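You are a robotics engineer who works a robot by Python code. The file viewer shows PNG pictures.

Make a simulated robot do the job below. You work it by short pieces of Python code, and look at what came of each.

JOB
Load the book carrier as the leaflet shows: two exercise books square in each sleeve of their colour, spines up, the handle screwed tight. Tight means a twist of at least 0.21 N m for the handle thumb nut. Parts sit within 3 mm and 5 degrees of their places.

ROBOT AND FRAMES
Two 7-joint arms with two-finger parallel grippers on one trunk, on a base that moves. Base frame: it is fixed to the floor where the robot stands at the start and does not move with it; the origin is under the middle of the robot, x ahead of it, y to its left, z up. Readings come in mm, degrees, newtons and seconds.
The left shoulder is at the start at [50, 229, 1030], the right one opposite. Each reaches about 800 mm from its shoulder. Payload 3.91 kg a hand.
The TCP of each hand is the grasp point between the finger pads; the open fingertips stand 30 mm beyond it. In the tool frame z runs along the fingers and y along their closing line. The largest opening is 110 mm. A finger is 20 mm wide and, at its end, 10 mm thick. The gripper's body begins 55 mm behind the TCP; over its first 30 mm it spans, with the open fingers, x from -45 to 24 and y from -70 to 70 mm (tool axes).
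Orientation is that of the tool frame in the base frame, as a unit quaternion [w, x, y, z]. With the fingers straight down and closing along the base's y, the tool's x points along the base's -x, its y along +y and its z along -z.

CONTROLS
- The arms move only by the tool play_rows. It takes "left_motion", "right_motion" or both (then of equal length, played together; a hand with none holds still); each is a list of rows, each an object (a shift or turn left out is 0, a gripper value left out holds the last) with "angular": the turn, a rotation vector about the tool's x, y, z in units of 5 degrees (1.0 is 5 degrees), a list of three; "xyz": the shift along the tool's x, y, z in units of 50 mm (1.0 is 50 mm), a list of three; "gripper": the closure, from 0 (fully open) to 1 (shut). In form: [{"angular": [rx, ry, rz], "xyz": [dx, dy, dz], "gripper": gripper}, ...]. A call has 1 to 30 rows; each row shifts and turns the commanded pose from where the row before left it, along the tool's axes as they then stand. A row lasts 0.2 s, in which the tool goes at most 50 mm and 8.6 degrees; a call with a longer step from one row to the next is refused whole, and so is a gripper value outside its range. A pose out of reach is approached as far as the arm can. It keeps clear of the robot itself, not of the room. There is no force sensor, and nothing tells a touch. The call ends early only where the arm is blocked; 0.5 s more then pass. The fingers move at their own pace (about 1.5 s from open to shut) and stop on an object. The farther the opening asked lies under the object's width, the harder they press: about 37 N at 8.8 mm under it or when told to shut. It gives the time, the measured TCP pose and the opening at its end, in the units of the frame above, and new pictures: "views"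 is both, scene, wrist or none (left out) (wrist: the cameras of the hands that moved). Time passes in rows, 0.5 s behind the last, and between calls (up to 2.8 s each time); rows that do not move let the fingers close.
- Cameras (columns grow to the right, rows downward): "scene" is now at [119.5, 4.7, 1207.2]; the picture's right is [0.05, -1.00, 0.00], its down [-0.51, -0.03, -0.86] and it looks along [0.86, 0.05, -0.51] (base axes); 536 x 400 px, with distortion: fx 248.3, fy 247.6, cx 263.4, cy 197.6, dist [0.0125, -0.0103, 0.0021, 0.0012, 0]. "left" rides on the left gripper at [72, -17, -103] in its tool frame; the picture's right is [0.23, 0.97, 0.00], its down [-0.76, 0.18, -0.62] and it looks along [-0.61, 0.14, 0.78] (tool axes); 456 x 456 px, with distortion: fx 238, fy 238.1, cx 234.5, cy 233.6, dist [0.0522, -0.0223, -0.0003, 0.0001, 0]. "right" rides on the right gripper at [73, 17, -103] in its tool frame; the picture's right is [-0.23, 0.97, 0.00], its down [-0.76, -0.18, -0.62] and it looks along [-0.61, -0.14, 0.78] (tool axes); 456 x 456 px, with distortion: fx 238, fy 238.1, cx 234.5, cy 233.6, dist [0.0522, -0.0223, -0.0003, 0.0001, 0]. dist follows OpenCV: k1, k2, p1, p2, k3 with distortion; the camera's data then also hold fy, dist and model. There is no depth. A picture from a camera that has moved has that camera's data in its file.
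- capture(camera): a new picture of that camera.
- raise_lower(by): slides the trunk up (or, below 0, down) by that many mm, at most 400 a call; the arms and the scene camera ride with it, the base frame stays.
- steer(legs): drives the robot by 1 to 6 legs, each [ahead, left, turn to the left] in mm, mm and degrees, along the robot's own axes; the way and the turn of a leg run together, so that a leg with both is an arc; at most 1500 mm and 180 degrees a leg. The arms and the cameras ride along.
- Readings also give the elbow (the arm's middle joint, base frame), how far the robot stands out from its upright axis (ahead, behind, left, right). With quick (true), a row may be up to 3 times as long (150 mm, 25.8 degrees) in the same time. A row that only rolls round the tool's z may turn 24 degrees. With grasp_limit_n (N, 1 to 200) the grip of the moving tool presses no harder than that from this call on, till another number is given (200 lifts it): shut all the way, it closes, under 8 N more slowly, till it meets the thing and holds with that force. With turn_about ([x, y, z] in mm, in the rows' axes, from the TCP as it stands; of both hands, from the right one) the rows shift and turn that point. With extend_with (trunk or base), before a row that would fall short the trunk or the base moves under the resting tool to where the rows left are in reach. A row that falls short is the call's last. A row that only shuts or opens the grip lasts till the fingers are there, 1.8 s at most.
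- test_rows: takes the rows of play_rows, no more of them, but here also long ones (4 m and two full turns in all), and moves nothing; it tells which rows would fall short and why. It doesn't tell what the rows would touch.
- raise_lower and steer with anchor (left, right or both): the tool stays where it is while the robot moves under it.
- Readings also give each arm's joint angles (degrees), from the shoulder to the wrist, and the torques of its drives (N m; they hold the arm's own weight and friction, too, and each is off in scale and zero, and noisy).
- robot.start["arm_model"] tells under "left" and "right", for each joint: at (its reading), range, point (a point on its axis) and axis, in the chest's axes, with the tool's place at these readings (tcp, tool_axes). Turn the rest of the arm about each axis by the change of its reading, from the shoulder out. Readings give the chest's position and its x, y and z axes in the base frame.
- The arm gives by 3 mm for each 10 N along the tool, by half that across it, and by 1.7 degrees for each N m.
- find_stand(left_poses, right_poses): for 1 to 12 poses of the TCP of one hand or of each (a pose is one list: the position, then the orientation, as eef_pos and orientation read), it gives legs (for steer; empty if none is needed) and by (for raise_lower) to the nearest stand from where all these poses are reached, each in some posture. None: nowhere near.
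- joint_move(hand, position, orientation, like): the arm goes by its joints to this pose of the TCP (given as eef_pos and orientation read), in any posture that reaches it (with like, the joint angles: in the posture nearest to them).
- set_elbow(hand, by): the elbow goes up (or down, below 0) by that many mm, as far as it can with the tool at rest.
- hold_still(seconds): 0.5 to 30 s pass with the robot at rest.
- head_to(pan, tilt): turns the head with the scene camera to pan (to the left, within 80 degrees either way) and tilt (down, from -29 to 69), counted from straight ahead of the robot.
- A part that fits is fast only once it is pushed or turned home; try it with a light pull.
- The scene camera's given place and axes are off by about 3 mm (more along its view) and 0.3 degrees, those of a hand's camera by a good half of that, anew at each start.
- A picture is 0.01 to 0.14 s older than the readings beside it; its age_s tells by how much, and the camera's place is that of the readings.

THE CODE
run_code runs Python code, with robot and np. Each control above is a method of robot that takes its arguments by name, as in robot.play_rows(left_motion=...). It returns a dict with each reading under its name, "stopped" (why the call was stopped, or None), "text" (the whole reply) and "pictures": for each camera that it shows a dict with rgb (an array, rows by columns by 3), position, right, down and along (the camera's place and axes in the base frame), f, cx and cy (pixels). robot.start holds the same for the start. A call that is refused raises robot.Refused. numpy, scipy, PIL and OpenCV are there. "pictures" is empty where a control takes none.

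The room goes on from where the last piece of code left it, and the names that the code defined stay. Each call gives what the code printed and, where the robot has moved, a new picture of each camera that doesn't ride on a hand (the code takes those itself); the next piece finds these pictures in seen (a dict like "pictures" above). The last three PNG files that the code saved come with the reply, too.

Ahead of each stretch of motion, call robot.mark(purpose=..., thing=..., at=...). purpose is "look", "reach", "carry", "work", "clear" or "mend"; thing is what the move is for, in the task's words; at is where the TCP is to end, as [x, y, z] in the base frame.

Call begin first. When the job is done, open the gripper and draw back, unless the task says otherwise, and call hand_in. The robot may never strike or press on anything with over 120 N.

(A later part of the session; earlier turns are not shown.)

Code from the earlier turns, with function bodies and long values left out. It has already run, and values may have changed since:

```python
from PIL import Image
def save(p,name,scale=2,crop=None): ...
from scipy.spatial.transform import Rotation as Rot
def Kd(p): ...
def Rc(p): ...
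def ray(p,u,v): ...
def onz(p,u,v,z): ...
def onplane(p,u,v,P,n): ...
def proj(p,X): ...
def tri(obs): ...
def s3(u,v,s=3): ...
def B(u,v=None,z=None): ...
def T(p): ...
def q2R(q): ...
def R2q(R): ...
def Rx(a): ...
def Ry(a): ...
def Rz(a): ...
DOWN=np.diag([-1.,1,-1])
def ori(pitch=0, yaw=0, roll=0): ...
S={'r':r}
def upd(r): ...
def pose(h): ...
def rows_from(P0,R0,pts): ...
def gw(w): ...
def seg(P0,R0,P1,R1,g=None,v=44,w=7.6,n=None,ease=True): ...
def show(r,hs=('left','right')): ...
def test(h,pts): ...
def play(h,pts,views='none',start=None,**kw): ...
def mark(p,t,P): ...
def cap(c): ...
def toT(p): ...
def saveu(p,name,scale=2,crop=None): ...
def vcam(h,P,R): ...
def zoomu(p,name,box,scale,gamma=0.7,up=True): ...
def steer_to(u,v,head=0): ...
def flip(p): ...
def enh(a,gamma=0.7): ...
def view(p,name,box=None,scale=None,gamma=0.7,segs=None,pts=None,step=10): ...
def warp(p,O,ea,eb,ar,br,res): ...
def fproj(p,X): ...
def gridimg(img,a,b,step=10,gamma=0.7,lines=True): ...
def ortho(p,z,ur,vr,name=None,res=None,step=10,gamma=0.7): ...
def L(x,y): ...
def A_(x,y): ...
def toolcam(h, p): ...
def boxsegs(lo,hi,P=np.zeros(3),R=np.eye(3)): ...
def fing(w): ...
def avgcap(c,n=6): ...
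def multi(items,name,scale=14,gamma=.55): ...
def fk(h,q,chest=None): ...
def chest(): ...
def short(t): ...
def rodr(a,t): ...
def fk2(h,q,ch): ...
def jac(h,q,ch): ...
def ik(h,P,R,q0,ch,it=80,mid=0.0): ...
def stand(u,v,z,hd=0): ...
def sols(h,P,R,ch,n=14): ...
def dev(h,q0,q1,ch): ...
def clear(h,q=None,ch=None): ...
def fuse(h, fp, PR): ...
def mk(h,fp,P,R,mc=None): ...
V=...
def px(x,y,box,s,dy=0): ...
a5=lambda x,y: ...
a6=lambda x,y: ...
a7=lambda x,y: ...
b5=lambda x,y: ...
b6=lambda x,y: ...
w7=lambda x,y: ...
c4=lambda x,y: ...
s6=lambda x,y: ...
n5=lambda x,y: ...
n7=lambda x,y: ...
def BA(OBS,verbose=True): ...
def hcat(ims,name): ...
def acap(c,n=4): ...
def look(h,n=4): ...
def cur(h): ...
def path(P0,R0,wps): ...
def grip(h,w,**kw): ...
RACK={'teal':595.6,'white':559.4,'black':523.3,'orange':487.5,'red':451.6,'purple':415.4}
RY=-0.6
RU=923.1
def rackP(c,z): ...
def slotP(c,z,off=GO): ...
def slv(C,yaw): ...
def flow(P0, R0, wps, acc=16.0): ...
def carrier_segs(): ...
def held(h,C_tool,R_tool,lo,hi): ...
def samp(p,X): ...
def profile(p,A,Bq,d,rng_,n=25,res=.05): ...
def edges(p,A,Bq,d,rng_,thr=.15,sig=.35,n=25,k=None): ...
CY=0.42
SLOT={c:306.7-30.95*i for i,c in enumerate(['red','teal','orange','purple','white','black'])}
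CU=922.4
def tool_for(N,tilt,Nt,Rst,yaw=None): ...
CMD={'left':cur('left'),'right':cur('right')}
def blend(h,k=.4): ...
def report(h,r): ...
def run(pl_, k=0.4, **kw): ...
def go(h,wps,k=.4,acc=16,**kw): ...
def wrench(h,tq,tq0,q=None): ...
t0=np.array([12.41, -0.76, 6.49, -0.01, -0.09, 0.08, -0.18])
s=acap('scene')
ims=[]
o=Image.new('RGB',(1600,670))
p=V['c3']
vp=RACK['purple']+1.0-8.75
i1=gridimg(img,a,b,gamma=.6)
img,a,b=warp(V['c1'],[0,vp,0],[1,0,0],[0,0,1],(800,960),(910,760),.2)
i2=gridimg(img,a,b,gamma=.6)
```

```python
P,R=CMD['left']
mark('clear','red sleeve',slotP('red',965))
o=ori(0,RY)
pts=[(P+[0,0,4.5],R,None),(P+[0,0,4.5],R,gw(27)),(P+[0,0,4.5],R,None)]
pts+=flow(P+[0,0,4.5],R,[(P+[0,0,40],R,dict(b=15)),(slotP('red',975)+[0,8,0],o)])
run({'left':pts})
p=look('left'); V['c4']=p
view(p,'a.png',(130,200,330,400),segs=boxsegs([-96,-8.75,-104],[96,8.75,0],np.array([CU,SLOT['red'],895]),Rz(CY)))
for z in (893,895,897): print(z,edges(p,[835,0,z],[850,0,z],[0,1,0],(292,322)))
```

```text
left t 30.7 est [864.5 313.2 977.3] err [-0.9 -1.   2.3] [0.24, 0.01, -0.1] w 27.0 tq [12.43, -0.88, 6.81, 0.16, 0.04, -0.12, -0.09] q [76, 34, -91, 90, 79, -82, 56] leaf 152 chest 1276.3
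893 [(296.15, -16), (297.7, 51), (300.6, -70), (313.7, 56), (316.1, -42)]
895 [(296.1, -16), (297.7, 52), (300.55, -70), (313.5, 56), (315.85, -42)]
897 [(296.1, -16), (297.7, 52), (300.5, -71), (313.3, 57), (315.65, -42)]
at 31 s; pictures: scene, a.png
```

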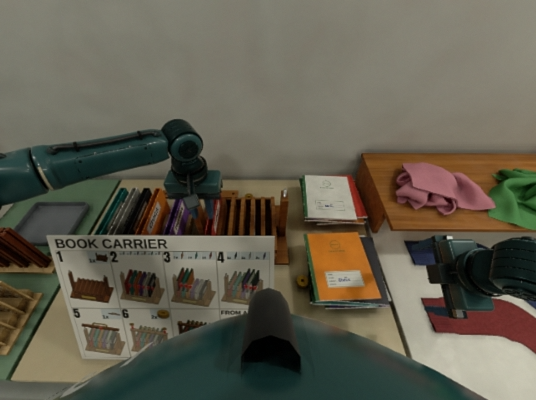

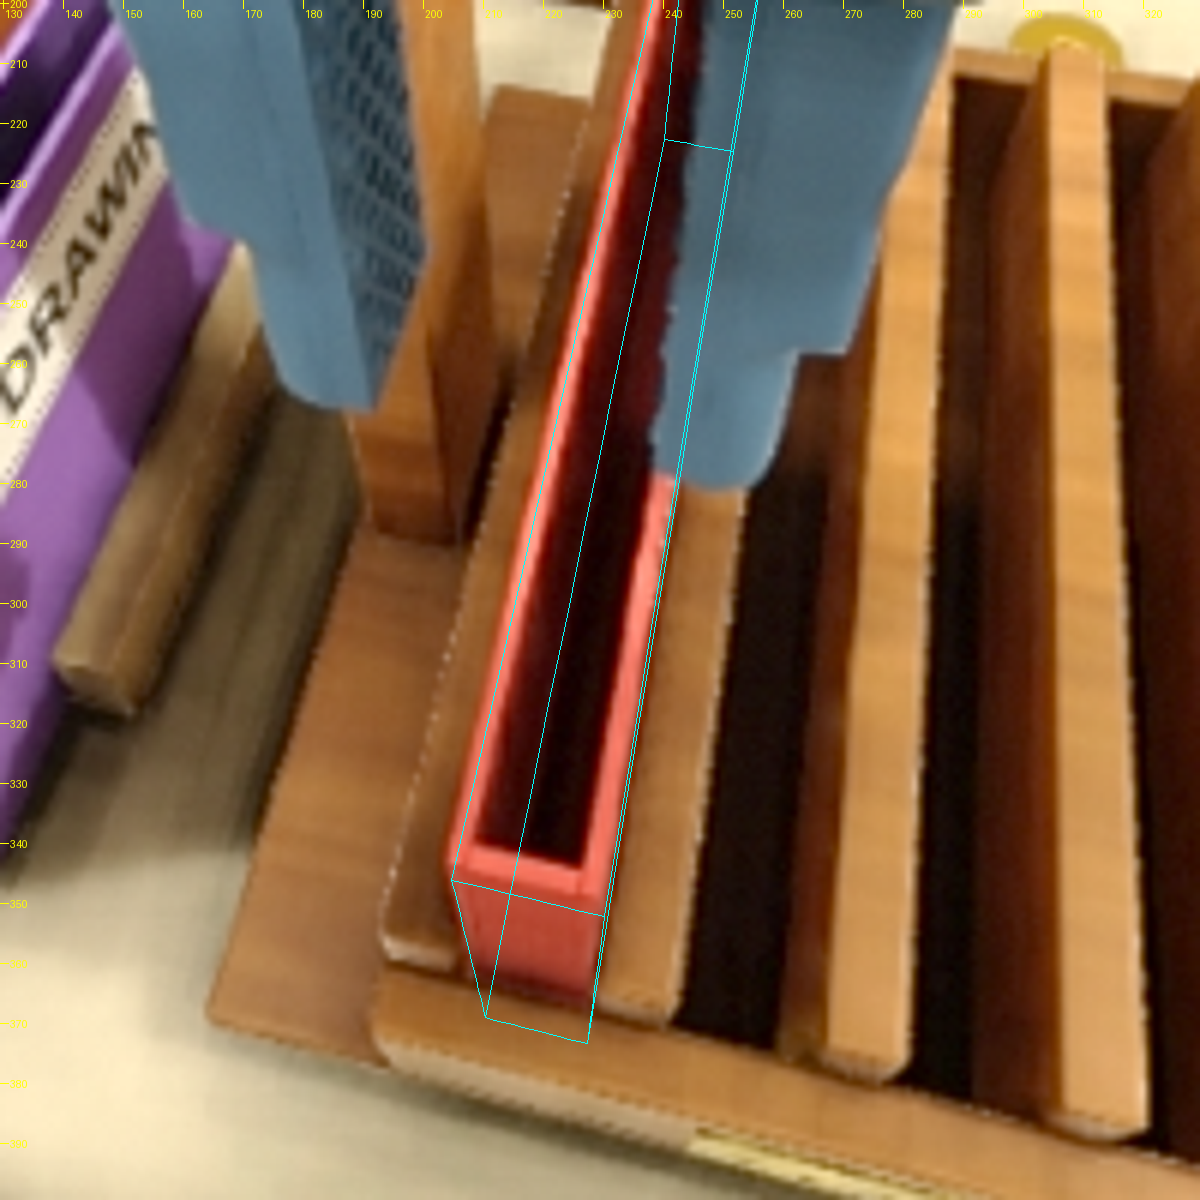

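```python
SH=104.;SLn=191.7
def slv(C,yaw): return boxsegs([-SLn/2,-8.85,-SH],[SLn/2,8.85,0],np.array(C,float),Rz(yaw))
def reach_sleeve(c,pre=()):
    o=ori(0,RY); mark('reach',c+' sleeve',rackP(c,900))
    P=CMD['left'][0]
    run({'left':list(pre)+flow(*(pre[-1][:2] if len(pre) else CMD['left']),([(np.array([P[0],P[1],965]),o,dict(b=15))] if len(pre) else [])+[(rackP(c,965),o,dict(b=14,g=gw(27))),(rackP(c,930),o,dict(v=22)),(rackP(c,900),o,dict(v=16))])})
    p=look('left'); view(p,'a.png',(100,200,340,400),5,segs=slv([RU,RACK[c],888.3],RY)); return p
p=reach_sleeve('teal')
```

```text
left t 33.4 est [865.8 596.6 898.8] err [-0.3  0.4 -1.2] [0.05, 0.22, 0.01] w 27.0 tq [9.47, 2.22, 6.3, -0.84, -0.06, 0.06, -0.13] q [69, 58, -93, 71, 86, -67, 13] leaf 106 chest 1275.4
at 33 s; pictures: scene, a.png
```

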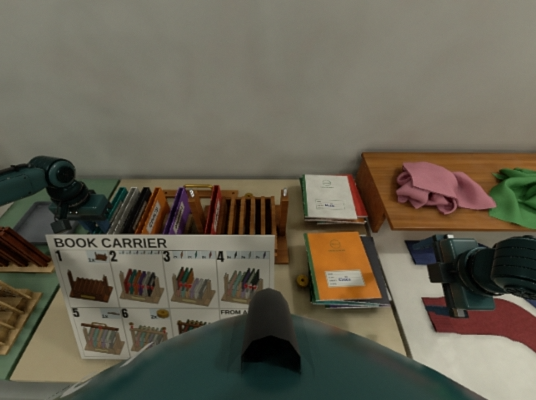

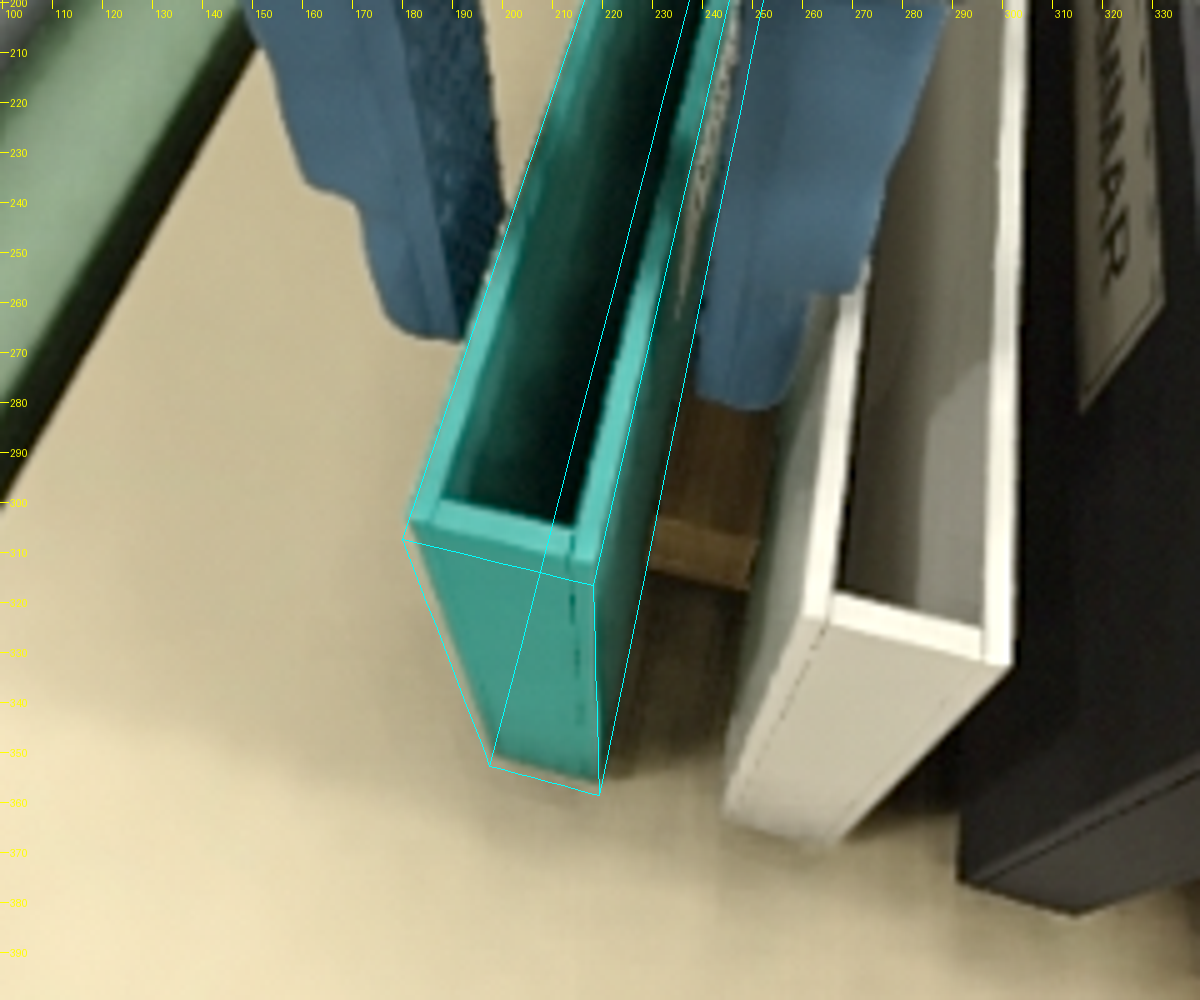

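```python
def toolview(p): return mk(p['h'],p,np.zeros(3),np.eye(3))
def strongest(es,near=None): return max(es,key=lambda e:abs(e[1]))[0]
def sleeve_in_hand(p,zt):
    # near face in the tool frame: inner edge of the end wall at the top, and the bottom edge
    c=toolview(p); et=edges(c,[0,-4,zt],[0,4,zt],[1,0,0],(28,46),sig=.25); eb=edges(c,[0,-6,zt+SH],[0,6,zt+SH],[1,0,0],(33,46))
    print('   in hand top',et,'bottom',eb); return et,eb
def carry_sleeve(c):
    P,R=cur('left'); zt=P[2]-888.0
    grip('left',0,grasp_limit_n=30)
    p=look('left'); et,eb=sleeve_in_hand(p,zt); xt=strongest(et)+2.6
    H=dict(Nt=np.array([xt,0,zt+SH]),Rst=DOWN.copy(),zt=zt,c=c); H['vN']=SLOT[c]-96*np.sin(np.radians(CY)); H['uN']=825.6+(306-H['vN'])*.0073
    w=tool_for([H['uN']+2.6,H['vN'],850],2.5,H['Nt'],H['Rst']); o=ori(0,RY); P=CMD['left'][0]
    mark('carry',c+' sleeve',slotP(c,906))
    go('left',[([P[0],P[1],950],o,dict(v=30,b=0)),([P[0],P[1],1120],o,dict(b=30)),([w[0][0],w[0][1],1120],w[1],dict(b=14)),(w[0],w[1],dict(v=40))])
    return H
def locate(p,c):
    v=SLOT[c]; out=[]
    for u0,u1 in ((832,852),):
        v0=v-21+((u0+u1)/2-CU)*np.sin(np.radians(CY)); e=edges(p,[u0,0,844.6],[u1,0,844.6],[0,1,0],(v0-3.5,v0+3.5)); print('   divider edge',round(v0,2),e); dv=v0-strongest(e)
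    vv=v-31 if c!='black' else v; u0=825.75+(306-vv)*.0073
    e=edges(p,[0,vv-4,830],[0,vv+6,830],[1,0,0],(u0-3.5,u0+3.5)); print('   near wall',round(u0,2),e); du=u0-min(e,key=lambda x:x[1])[0]
    return np.array([du,dv,0])
def hover_check(H):
    p=look('left'); d=locate(p,H['c']); print('   pose correction',d,'cmd-est',CMD['left'][0]-p['P']-d); sleeve_in_hand(p,H['zt'])
    p2=mk('left',p,p['P']+d,p['R'])
    view(p2,'a.png',(130,200,340,400),6,segs=carrier_segs()+boxsegs([0,-8.75,0],[SLn,8.75,SH],p2['P']+p2['R']@H['Nt'],p2['R']@H['Rst'])); return p2
H=carry_sleeve('teal'); p2=hover_check(H)
```

```text
left grip 16.8 t 34.4 None
   in hand top [(34.3, 118), (36.85, -49)] bottom [(36.9, 34), (41.05, 8)]
left t 38.6 est [859.6 276.1 966.8] err [-0.7  0.8  0.5] [0.07, 0.19, 0.32] w 16.8 tq [11.61, -1.2, 6.97, -0.09, -0.21, 0.17, -0.13] q [77, 30, -94, 91, 76, -79, 63] leaf 147 chest 1275.8
   divider edge 254.16 [(254.21, 59), (256.21, -11)]
   near wall 826.2 [(825.75, -44)]
   pose correction [ 0.4 -0.   0. ] cmd-est [-0.  -0.4 -0.3]
   in hand top [(34.2, 134), (36.8, -39)] bottom [(37.0, -55), (42.35, 22)]
at 39 s; pictures: scene, a.png
```

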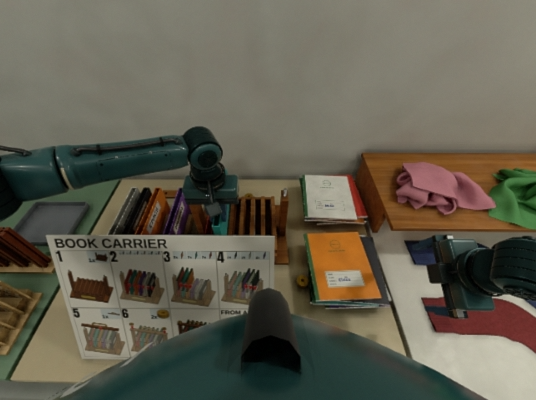

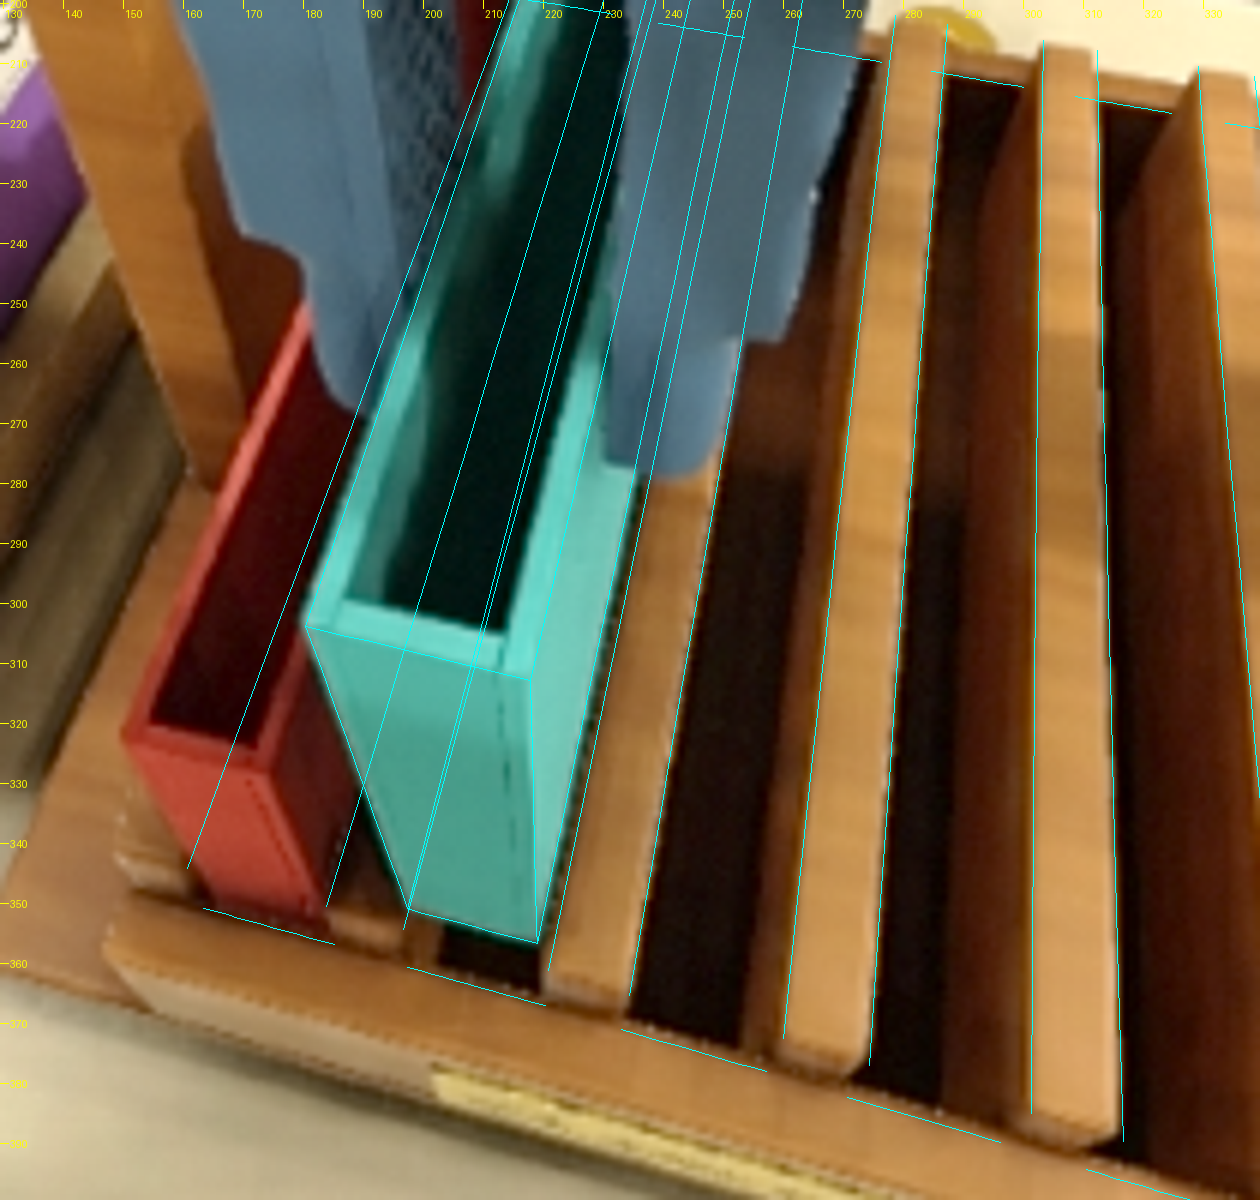

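```python
def seat_sleeve(H,p2):
    CMD['left']=(p2['P'],p2['R']); f=lambda du,z,t: tool_for([H['uN']+du,H['vN'],z],t,H['Nt'],H['Rst'])
    ws=[(f(2.6,848,2.5),1),(f(2.6,825,2.5),3),(f(0,824,2.3),1),(f(0,822,.3),2),(f(.6,812,0),1),(f(.7,794,0),2),(f(.7,789.5,0),1)]
    pts=[];a=CMD['left']
    for w,n in ws: pts+=seg(*a,*w,n=n,ease=False); a=w
    run({'left':pts},k=0)
    P,R=cur('left'); print('   bottom at',(P+R@H['Nt']))
    p=look('left'); sleeve_in_hand(p,H['zt']); view(p,'a.png',(130,200,340,400),5,segs=boxsegs([0,-8.75,0],[SLn,8.75,SH],P+R@H['Nt'],R@H['Rst']))
seat_sleeve(H,p2)
```

```text
left t 41.1 est [863.3 275.1 906.6] err [-0.1 -0.2  2.3] [0.18, 0.02, -0.09] w 16.8 tq [9.92, -3.25, 5.93, 0.03, -0.07, 1.31, -0.15] q [71, 26, -95, 81, 75, -75, 58] leaf 106 chest 1276.1
   bottom at [826.4 275.3 791.8]
   in hand top [(34.15, 105), (36.65, -31)] bottom [(40.15, 12), (42.25, 22), (43.35, -28), (44.5, 57)]
at 41 s; pictures: scene, a.png
```

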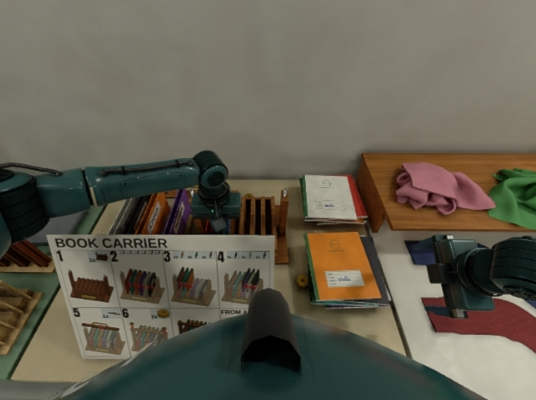

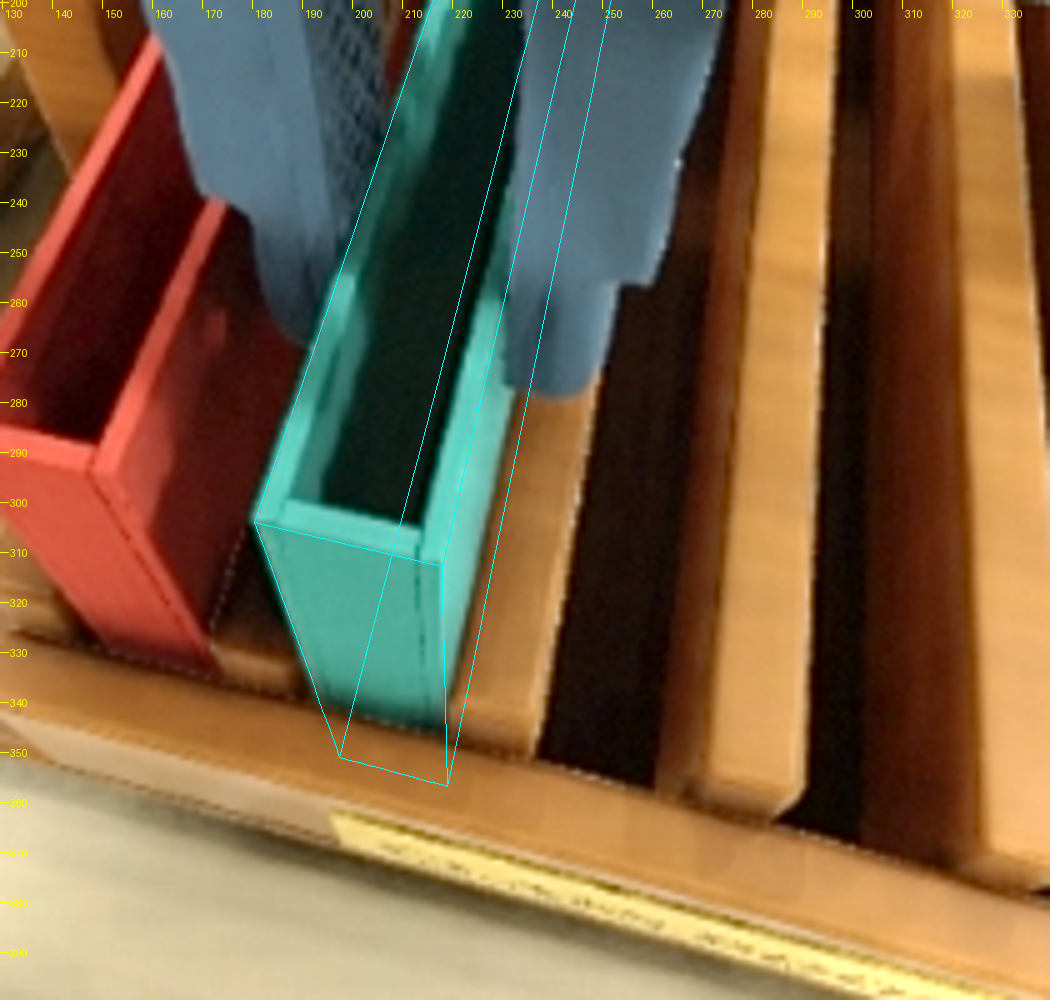

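```python
def release_pre(w=23,up=1.5):
    P,R=CMD['left']; P=P+[0,0,up]; return [(P,R,gw(w)),(P,R,None)]
def next_sleeve(prev,c):
    mark('clear',prev+' sleeve',CMD['left'][0]+[0,0,60])
    pre=release_pre(); P,R,_=pre[-1]; o=ori(0,RY)
    run({'left':pre},k=0)
    mark('reach',c+' sleeve',rackP(c,900))
    go('left',[(P+[0,0,26],R,dict(v=26,b=0)),([P[0],P[1],965],o,dict(b=15)),(rackP(c,965)+[(RACK[c]-451.6)*.0105,0,0],o,dict(b=14,g=gw(27))),(rackP(c,930)+[(RACK[c]-451.6)*.0105,0,0],o,dict(v=22)),(rackP(c,900)+[(RACK[c]-451.6)*.0105,0,0],o,dict(v=16))])
    p=look('left'); view(p,'a.png',(100,200,340,400),4,segs=slv([RU+(RACK[c]-451.6)*.0105,RACK[c],888.3],RY)); return p
p=next_sleeve('teal','orange')
```

```text
left t 41.8 est [863.6 273.2 904.8] err [ 0.2 -2.2 -1. ] [-0.29, 0.0, -0.08] w 22.9 tq [11.9, -0.28, 6.5, 0.61, -0.08, 0.16, -0.19] q [71, 26, -95, 82, 75, -74, 58] leaf 103 chest 1275.5
left t 44.5 est [868.7 486.9 899.3] err [ 2.2 -1.2 -0.7] [-0.42, -0.03, -0.14] w 26.9 tq [10.1, 1.95, 6.47, 0.11, -0.16, 0.06, -0.15] q [69, 51, -94, 81, 80, -68, 31] leaf 95 chest 1275.0
at 45 s; pictures: scene, a.png
```

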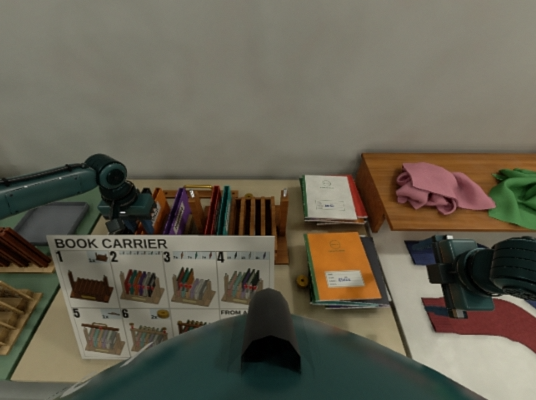

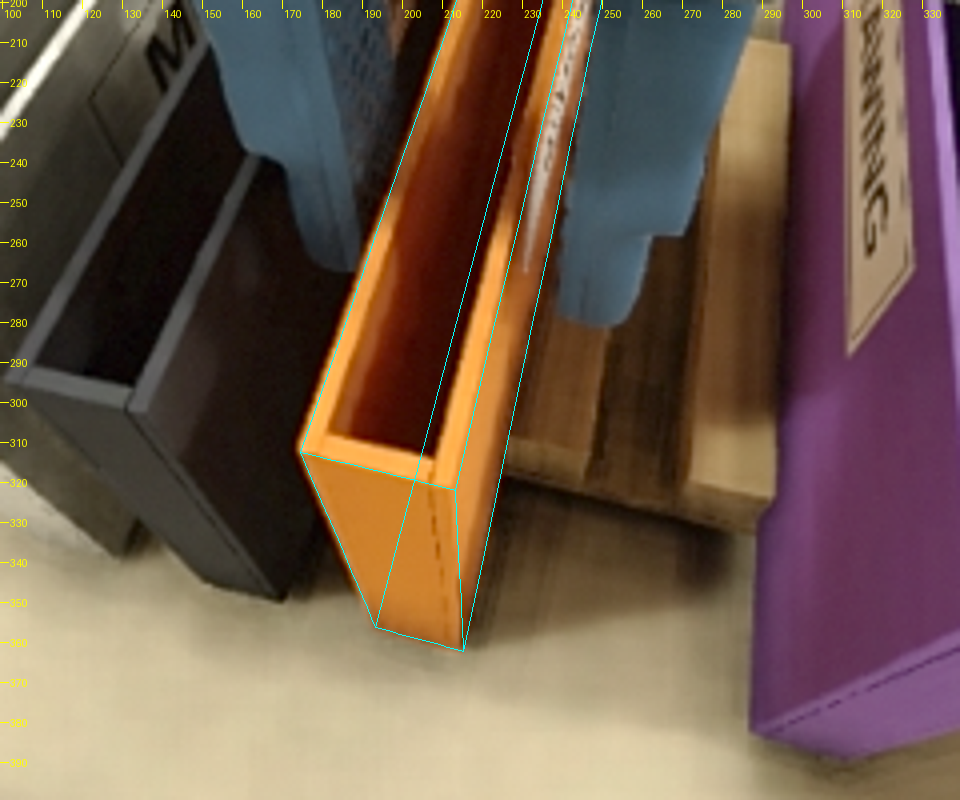

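```python
H=carry_sleeve('orange'); p2=hover_check(H)
```

```text
left grip 16.8 t 45.5 None
   in hand top [(38.05, 133), (40.6, -56)] bottom [(41.25, 22), (45.3, 10)]
left t 49.4 est [862.4 242.6 966.5] err [-1.8 -1.8 -0.4] [0.0, -0.02, -0.57] w 17.0 tq [12.41, -1.05, 7.02, -0.39, -0.12, 0.09, -0.21] q [78, 24, -95, 87, 77, -78, 65] leaf 149 chest 1276.6
   divider edge 223.21 [(223.21, 62), (225.21, -14)]
   near wall 826.42 [(826.77, -38)]
   pose correction [-0.3  0.   0. ] cmd-est [1.4 1.1 0.2]
   in hand top [(38.0, 160), (40.55, -35)] bottom [(41.3, -75), (44.15, 27)]
at 49 s; pictures: scene, a.png
```

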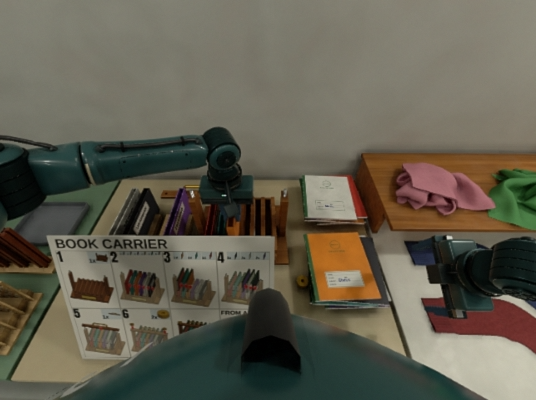

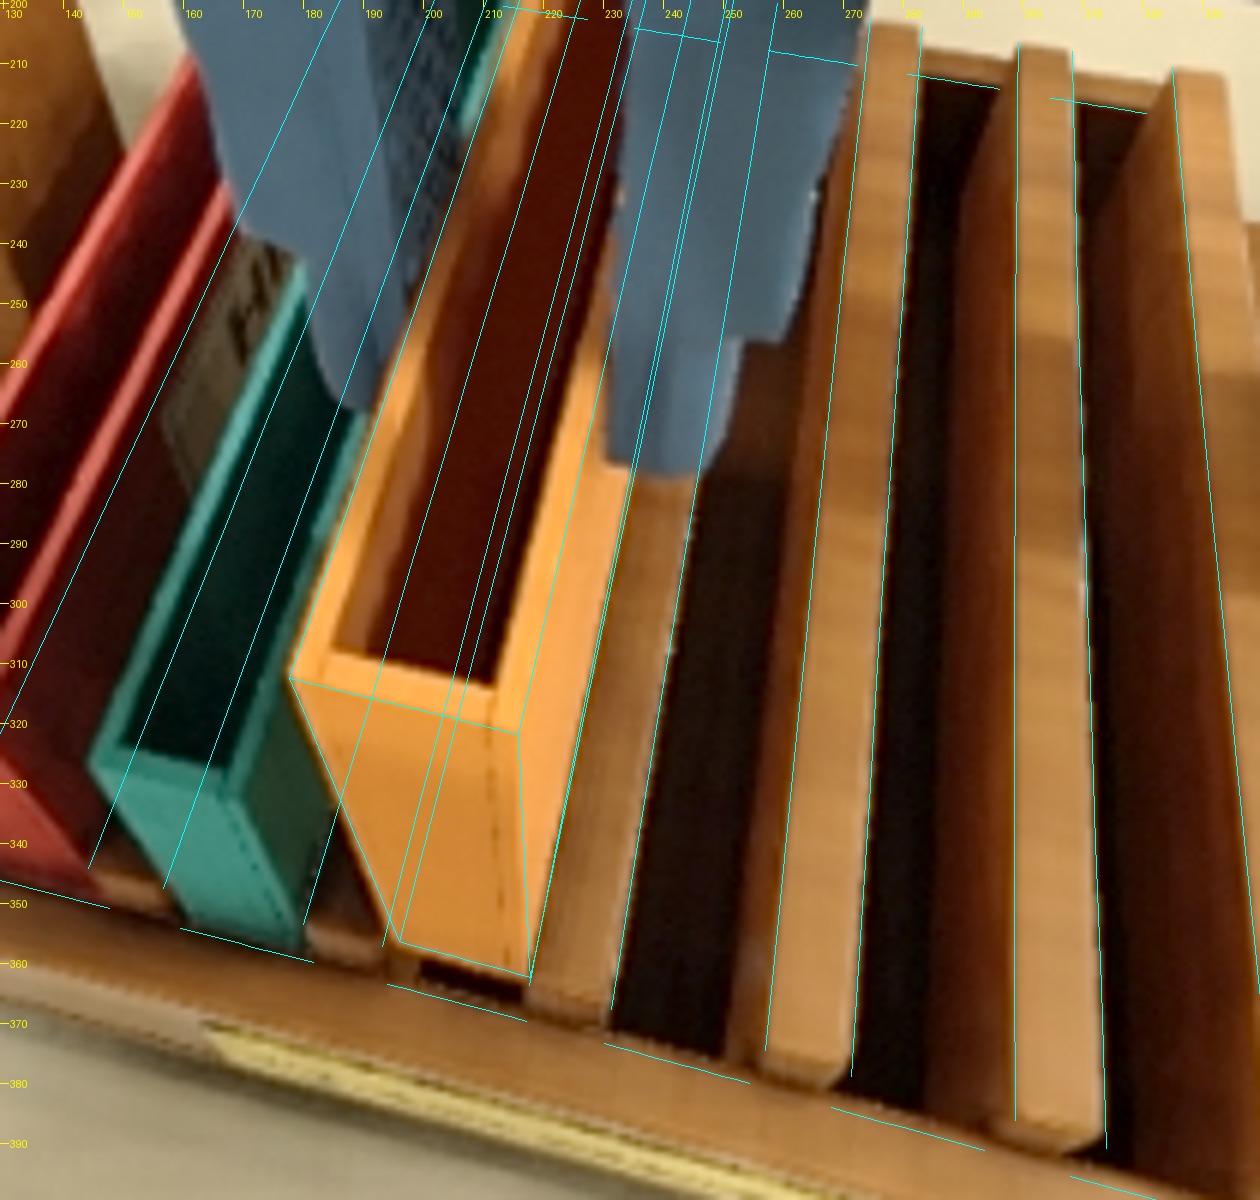

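```python
def seat_sleeve(H,p2,k=.75):
    C,Rc_=CMD['left']; CMD['left']=(C+k*(p2['P']-C),Rc_@Rot.from_rotvec(k*Rot.from_matrix(Rc_.T@p2['R']).as_rotvec()).as_matrix())
    f=lambda du,z,t: tool_for([H['uN']+du,H['vN'],z],t,H['Nt'],H['Rst'])
    ws=[(f(2.8,850,2.5),1),(f(2.8,843,2.5),1),(f(2.8,825,2.5),2),(f(0,824,2.3),1),(f(0,822,.3),2),(f(.6,812,0),1),(f(.7,795,0),2),(f(.7,790.5,0),1)]
    pts=[];a=CMD['left']
    for w,n in ws: pts+=seg(*a,*w,n=n,ease=False); a=w
    run({'left':pts},k=0)
    P,R=cur('left'); b=P+R@H['Nt']; print('   bottom at',b)
    p=look('left'); et,_=sleeve_in_hand(p,H['zt']); view(p,'a.png',(130,200,340,400),4,segs=boxsegs([0,-8.75,0],[SLn,8.75,SH],P+R@H['Nt'],R@H['Rst']))
    return b[2]<793.5 and abs(strongest(et)+2.6-H['Nt'][0])<.6
print(seat_sleeve(H,p2))
```

```text
left t 51.9 est [868.2 244.6 907.2] err [0.8 0.2 1.4] [-0.15, -0.25, 0.23] w 17.0 tq [10.15, -1.61, 5.1, 0.02, -0.08, 0.14, -0.19] q [72, 21, -96, 78, 75, -74, 60] leaf 108 chest 1276.7
   bottom at [828.1 243.9 791.7]
   in hand top [(37.95, 134), (40.5, -34)] bottom [(33.7, -18), (36.3, 6), (38.5, 23), (45.3, 4)]
True
at 52 s; pictures: scene, a.png
```

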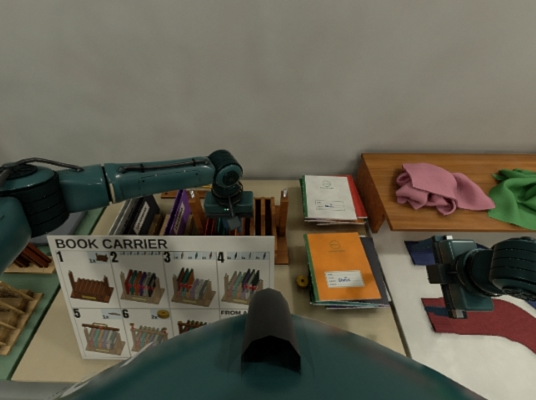

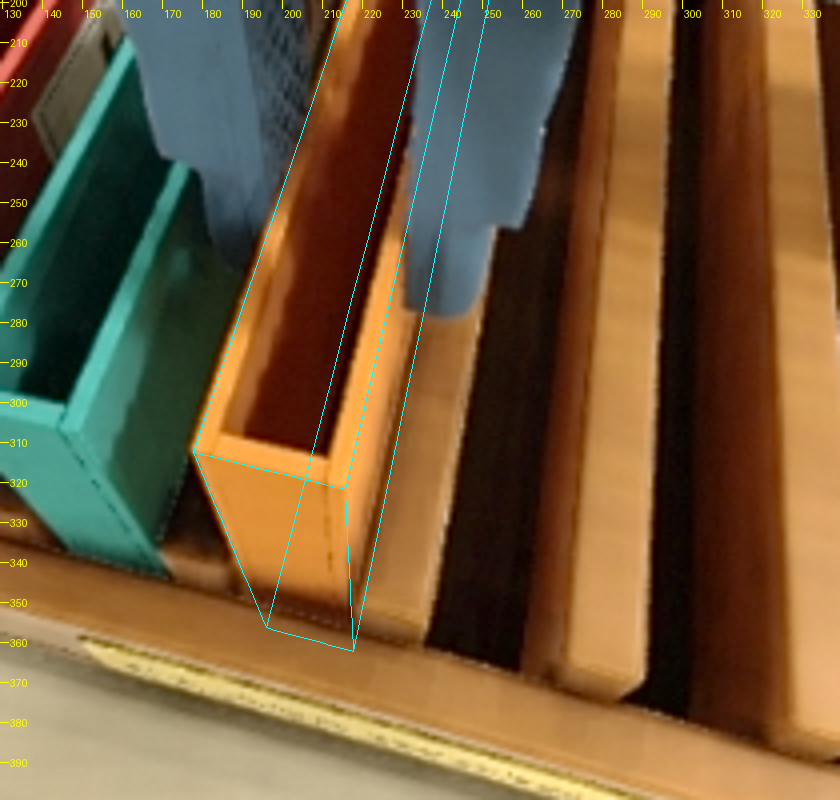

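```python
p=next_sleeve('orange','purple')
```

```text
left t 52.7 est [869.4 244.4 906. ] err [ 2.   0.  -1.2] [-0.11, -0.15, 0.23] w 22.9 tq [13.32, -0.79, 6.67, 0.53, -0.06, 0.0, -0.11] q [72, 21, -96, 78, 75, -74, 60] leaf 107 chest 1276.5
left t 55.3 est [867.2 417.  899.3] err [ 1.5  1.  -0.7] [-0.2, 0.04, 0.39] w 26.7 tq [10.92, 1.1, 6.47, -0.01, -0.13, 0.05, -0.14] q [72, 44, -98, 84, 79, -69, 42] leaf 100 chest 1276.4
at 55 s; pictures: scene, a.png
```

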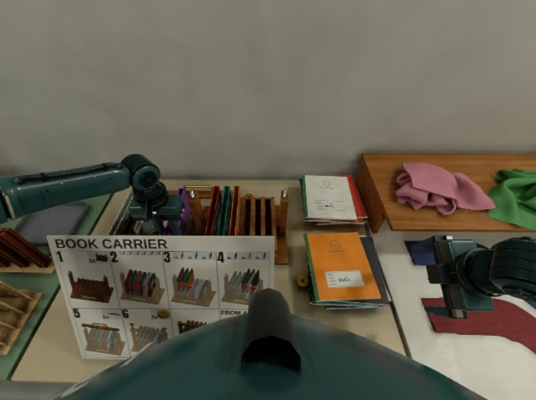

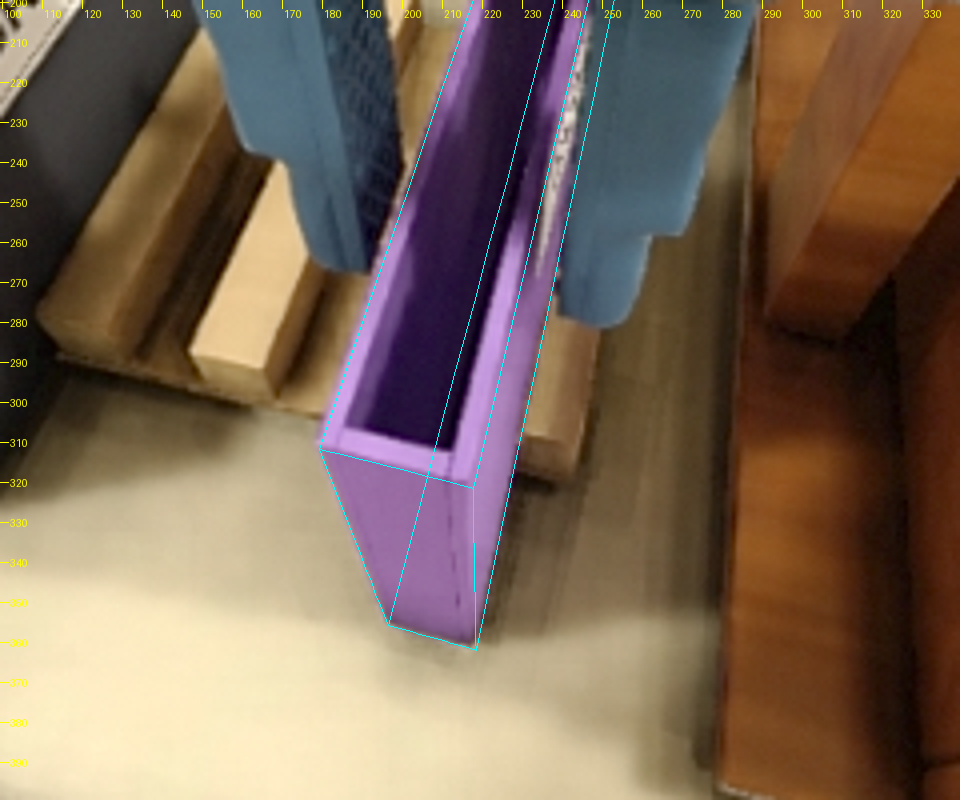

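```python
H=carry_sleeve('purple'); p2=hover_check(H)
```

```text
left grip 17.0 t 56.2 None
   in hand top [(37.25, 134), (39.8, -59)] bottom [(40.15, 30), (44.25, 12)]
left t 59.8 est [864.3 214.5 966.5] err [ 0.7  1.1 -0.4] [-0.05, -0.03, -0.05] w 16.8 tq [12.71, -1.39, 7.1, -0.46, -0.13, 0.1, -0.14] q [79, 19, -97, 84, 78, -78, 67] leaf 152 chest 1276.9
   divider edge 192.26 [(192.71, 55), (194.66, -12)]
   near wall 826.65 [(826.5, -35)]
   pose correction [ 0.1 -0.4  0. ] cmd-est [-0.6 -0.2  0.2]
   in hand top [(37.2, 124), (39.75, -34)] bottom [(40.15, -54)]
at 60 s; pictures: scene, a.png
```

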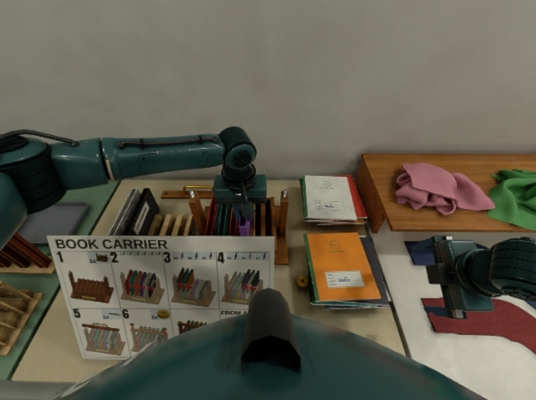

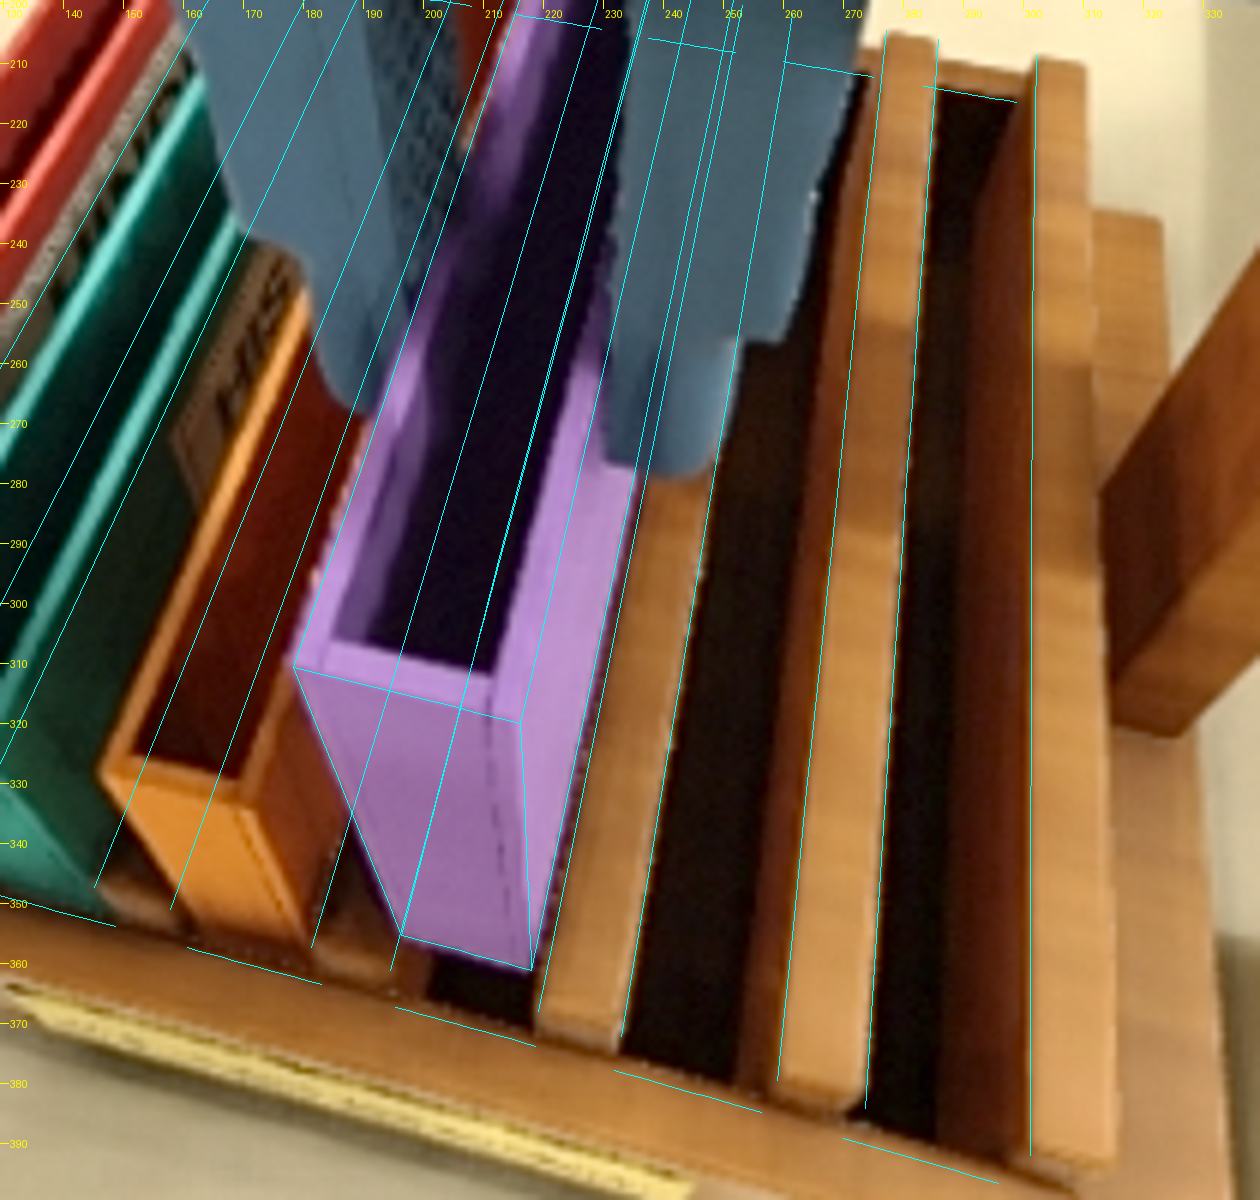

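```python
V['hp']=p2
if seat_sleeve(H,p2):
    import shutil; shutil.copy('a.png','b.png'); p=next_sleeve('purple','white')
```

```text
left t 62.2 est [866.9 212.9 907.2] err [ 0.1 -0.5  1.4] [0.06, -0.09, 0.12] w 16.8 tq [11.63, -2.86, 6.01, 0.12, 0.09, 0.39, -0.17] q [74, 16, -99, 75, 78, -73, 63] leaf 114 chest 1277.3
   bottom at [827.2 212.7 791.8]
   in hand top [(37.2, 125), (39.7, -40)] bottom [(35.6, 19), (43.7, 10), (45.5, 15)]
left t 63.0 est [866.8 212.7 907.2] err [ 0.  -0.7 -0.1] [0.05, -0.09, 0.11] w 22.9 tq [13.09, -0.82, 6.68, 0.08, -0.06, 0.0, -0.13] q [74, 16, -99, 75, 78, -73, 63] leaf 114 chest 1277.3
left t 66.5 est [867.2 561.  901.9] err [-0.   1.   1.9] [0.02, -0.23, 0.42] w 26.9 tq [10.15, 1.5, 5.83, -1.05, -0.17, 0.06, -0.11] q [71, 56, -96, 75, 85, -66, 20] leaf 101 chest 1278.1
at 66 s; pictures: scene, b.png, a.png
```

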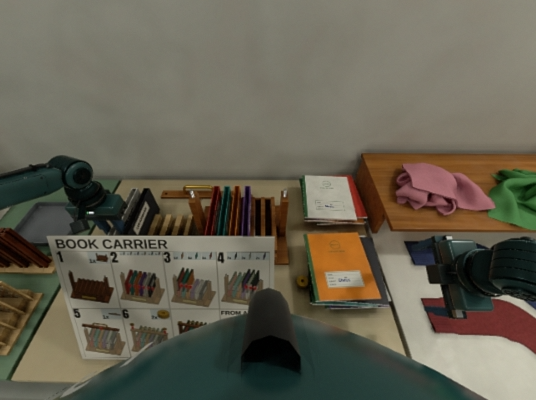

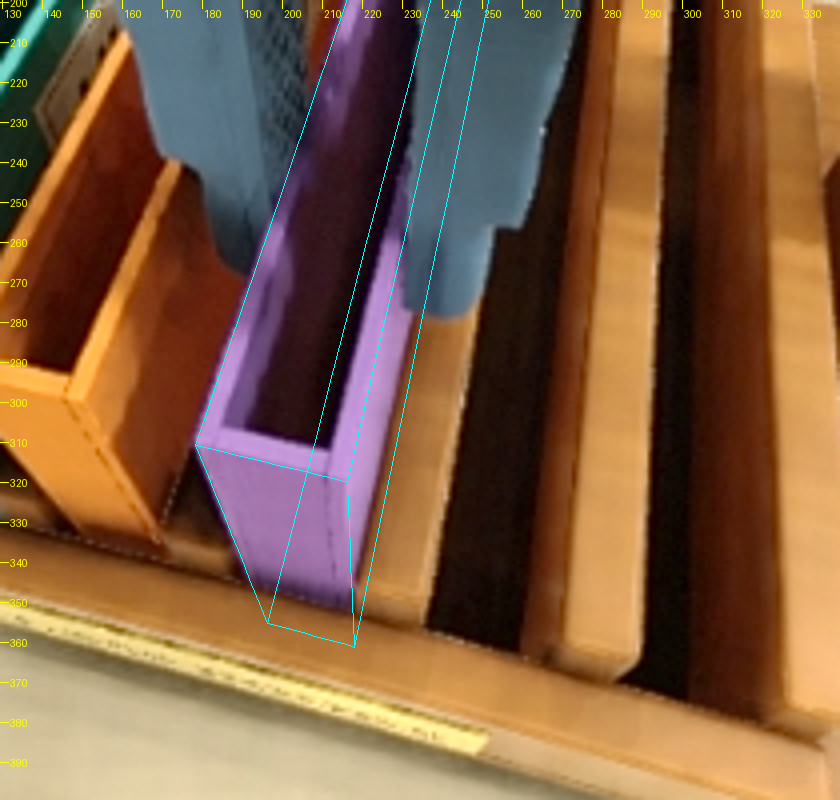

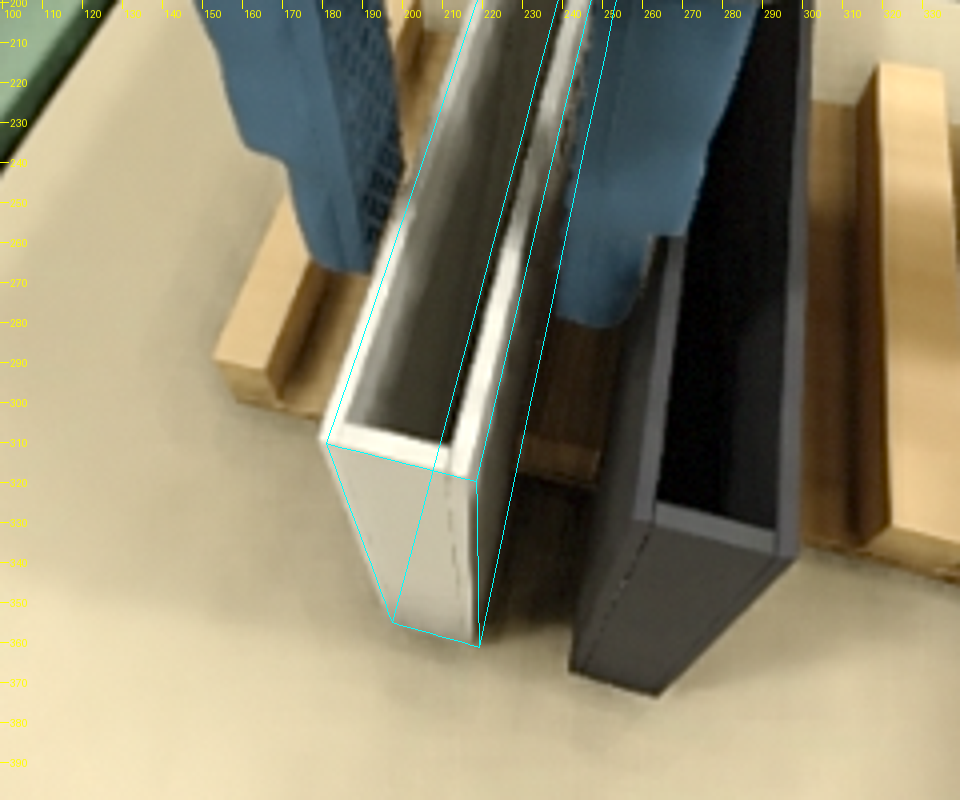

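```python
H=carry_sleeve('white'); p2=hover_check(H)
```

```text
left grip 17.2 t 67.4 None
   in hand top [(36.15, 198), (38.75, -83)] bottom [(39.0, -11), (43.8, 14)]
left t 71.8 est [860.7 181.8 967.9] err [-2.  -0.6 -1.6] [-0.12, 0.14, -0.19] w 17.1 tq [12.78, -1.06, 7.08, -0.6, -0.15, 0.11, -0.17] q [81, 14, -99, 81, 80, -77, 69] leaf 156 chest 1277.1
   divider edge 161.31 [(161.51, 56), (163.51, -13)]
   near wall 826.87 [(827.07, -37)]
   pose correction [-0.2 -0.2  0. ] cmd-est [1.4 0.6 1. ]
   in hand top [(36.1, 186), (38.7, -52)] bottom [(39.75, -108), (41.8, 20)]
at 72 s; pictures: scene, a.png
```

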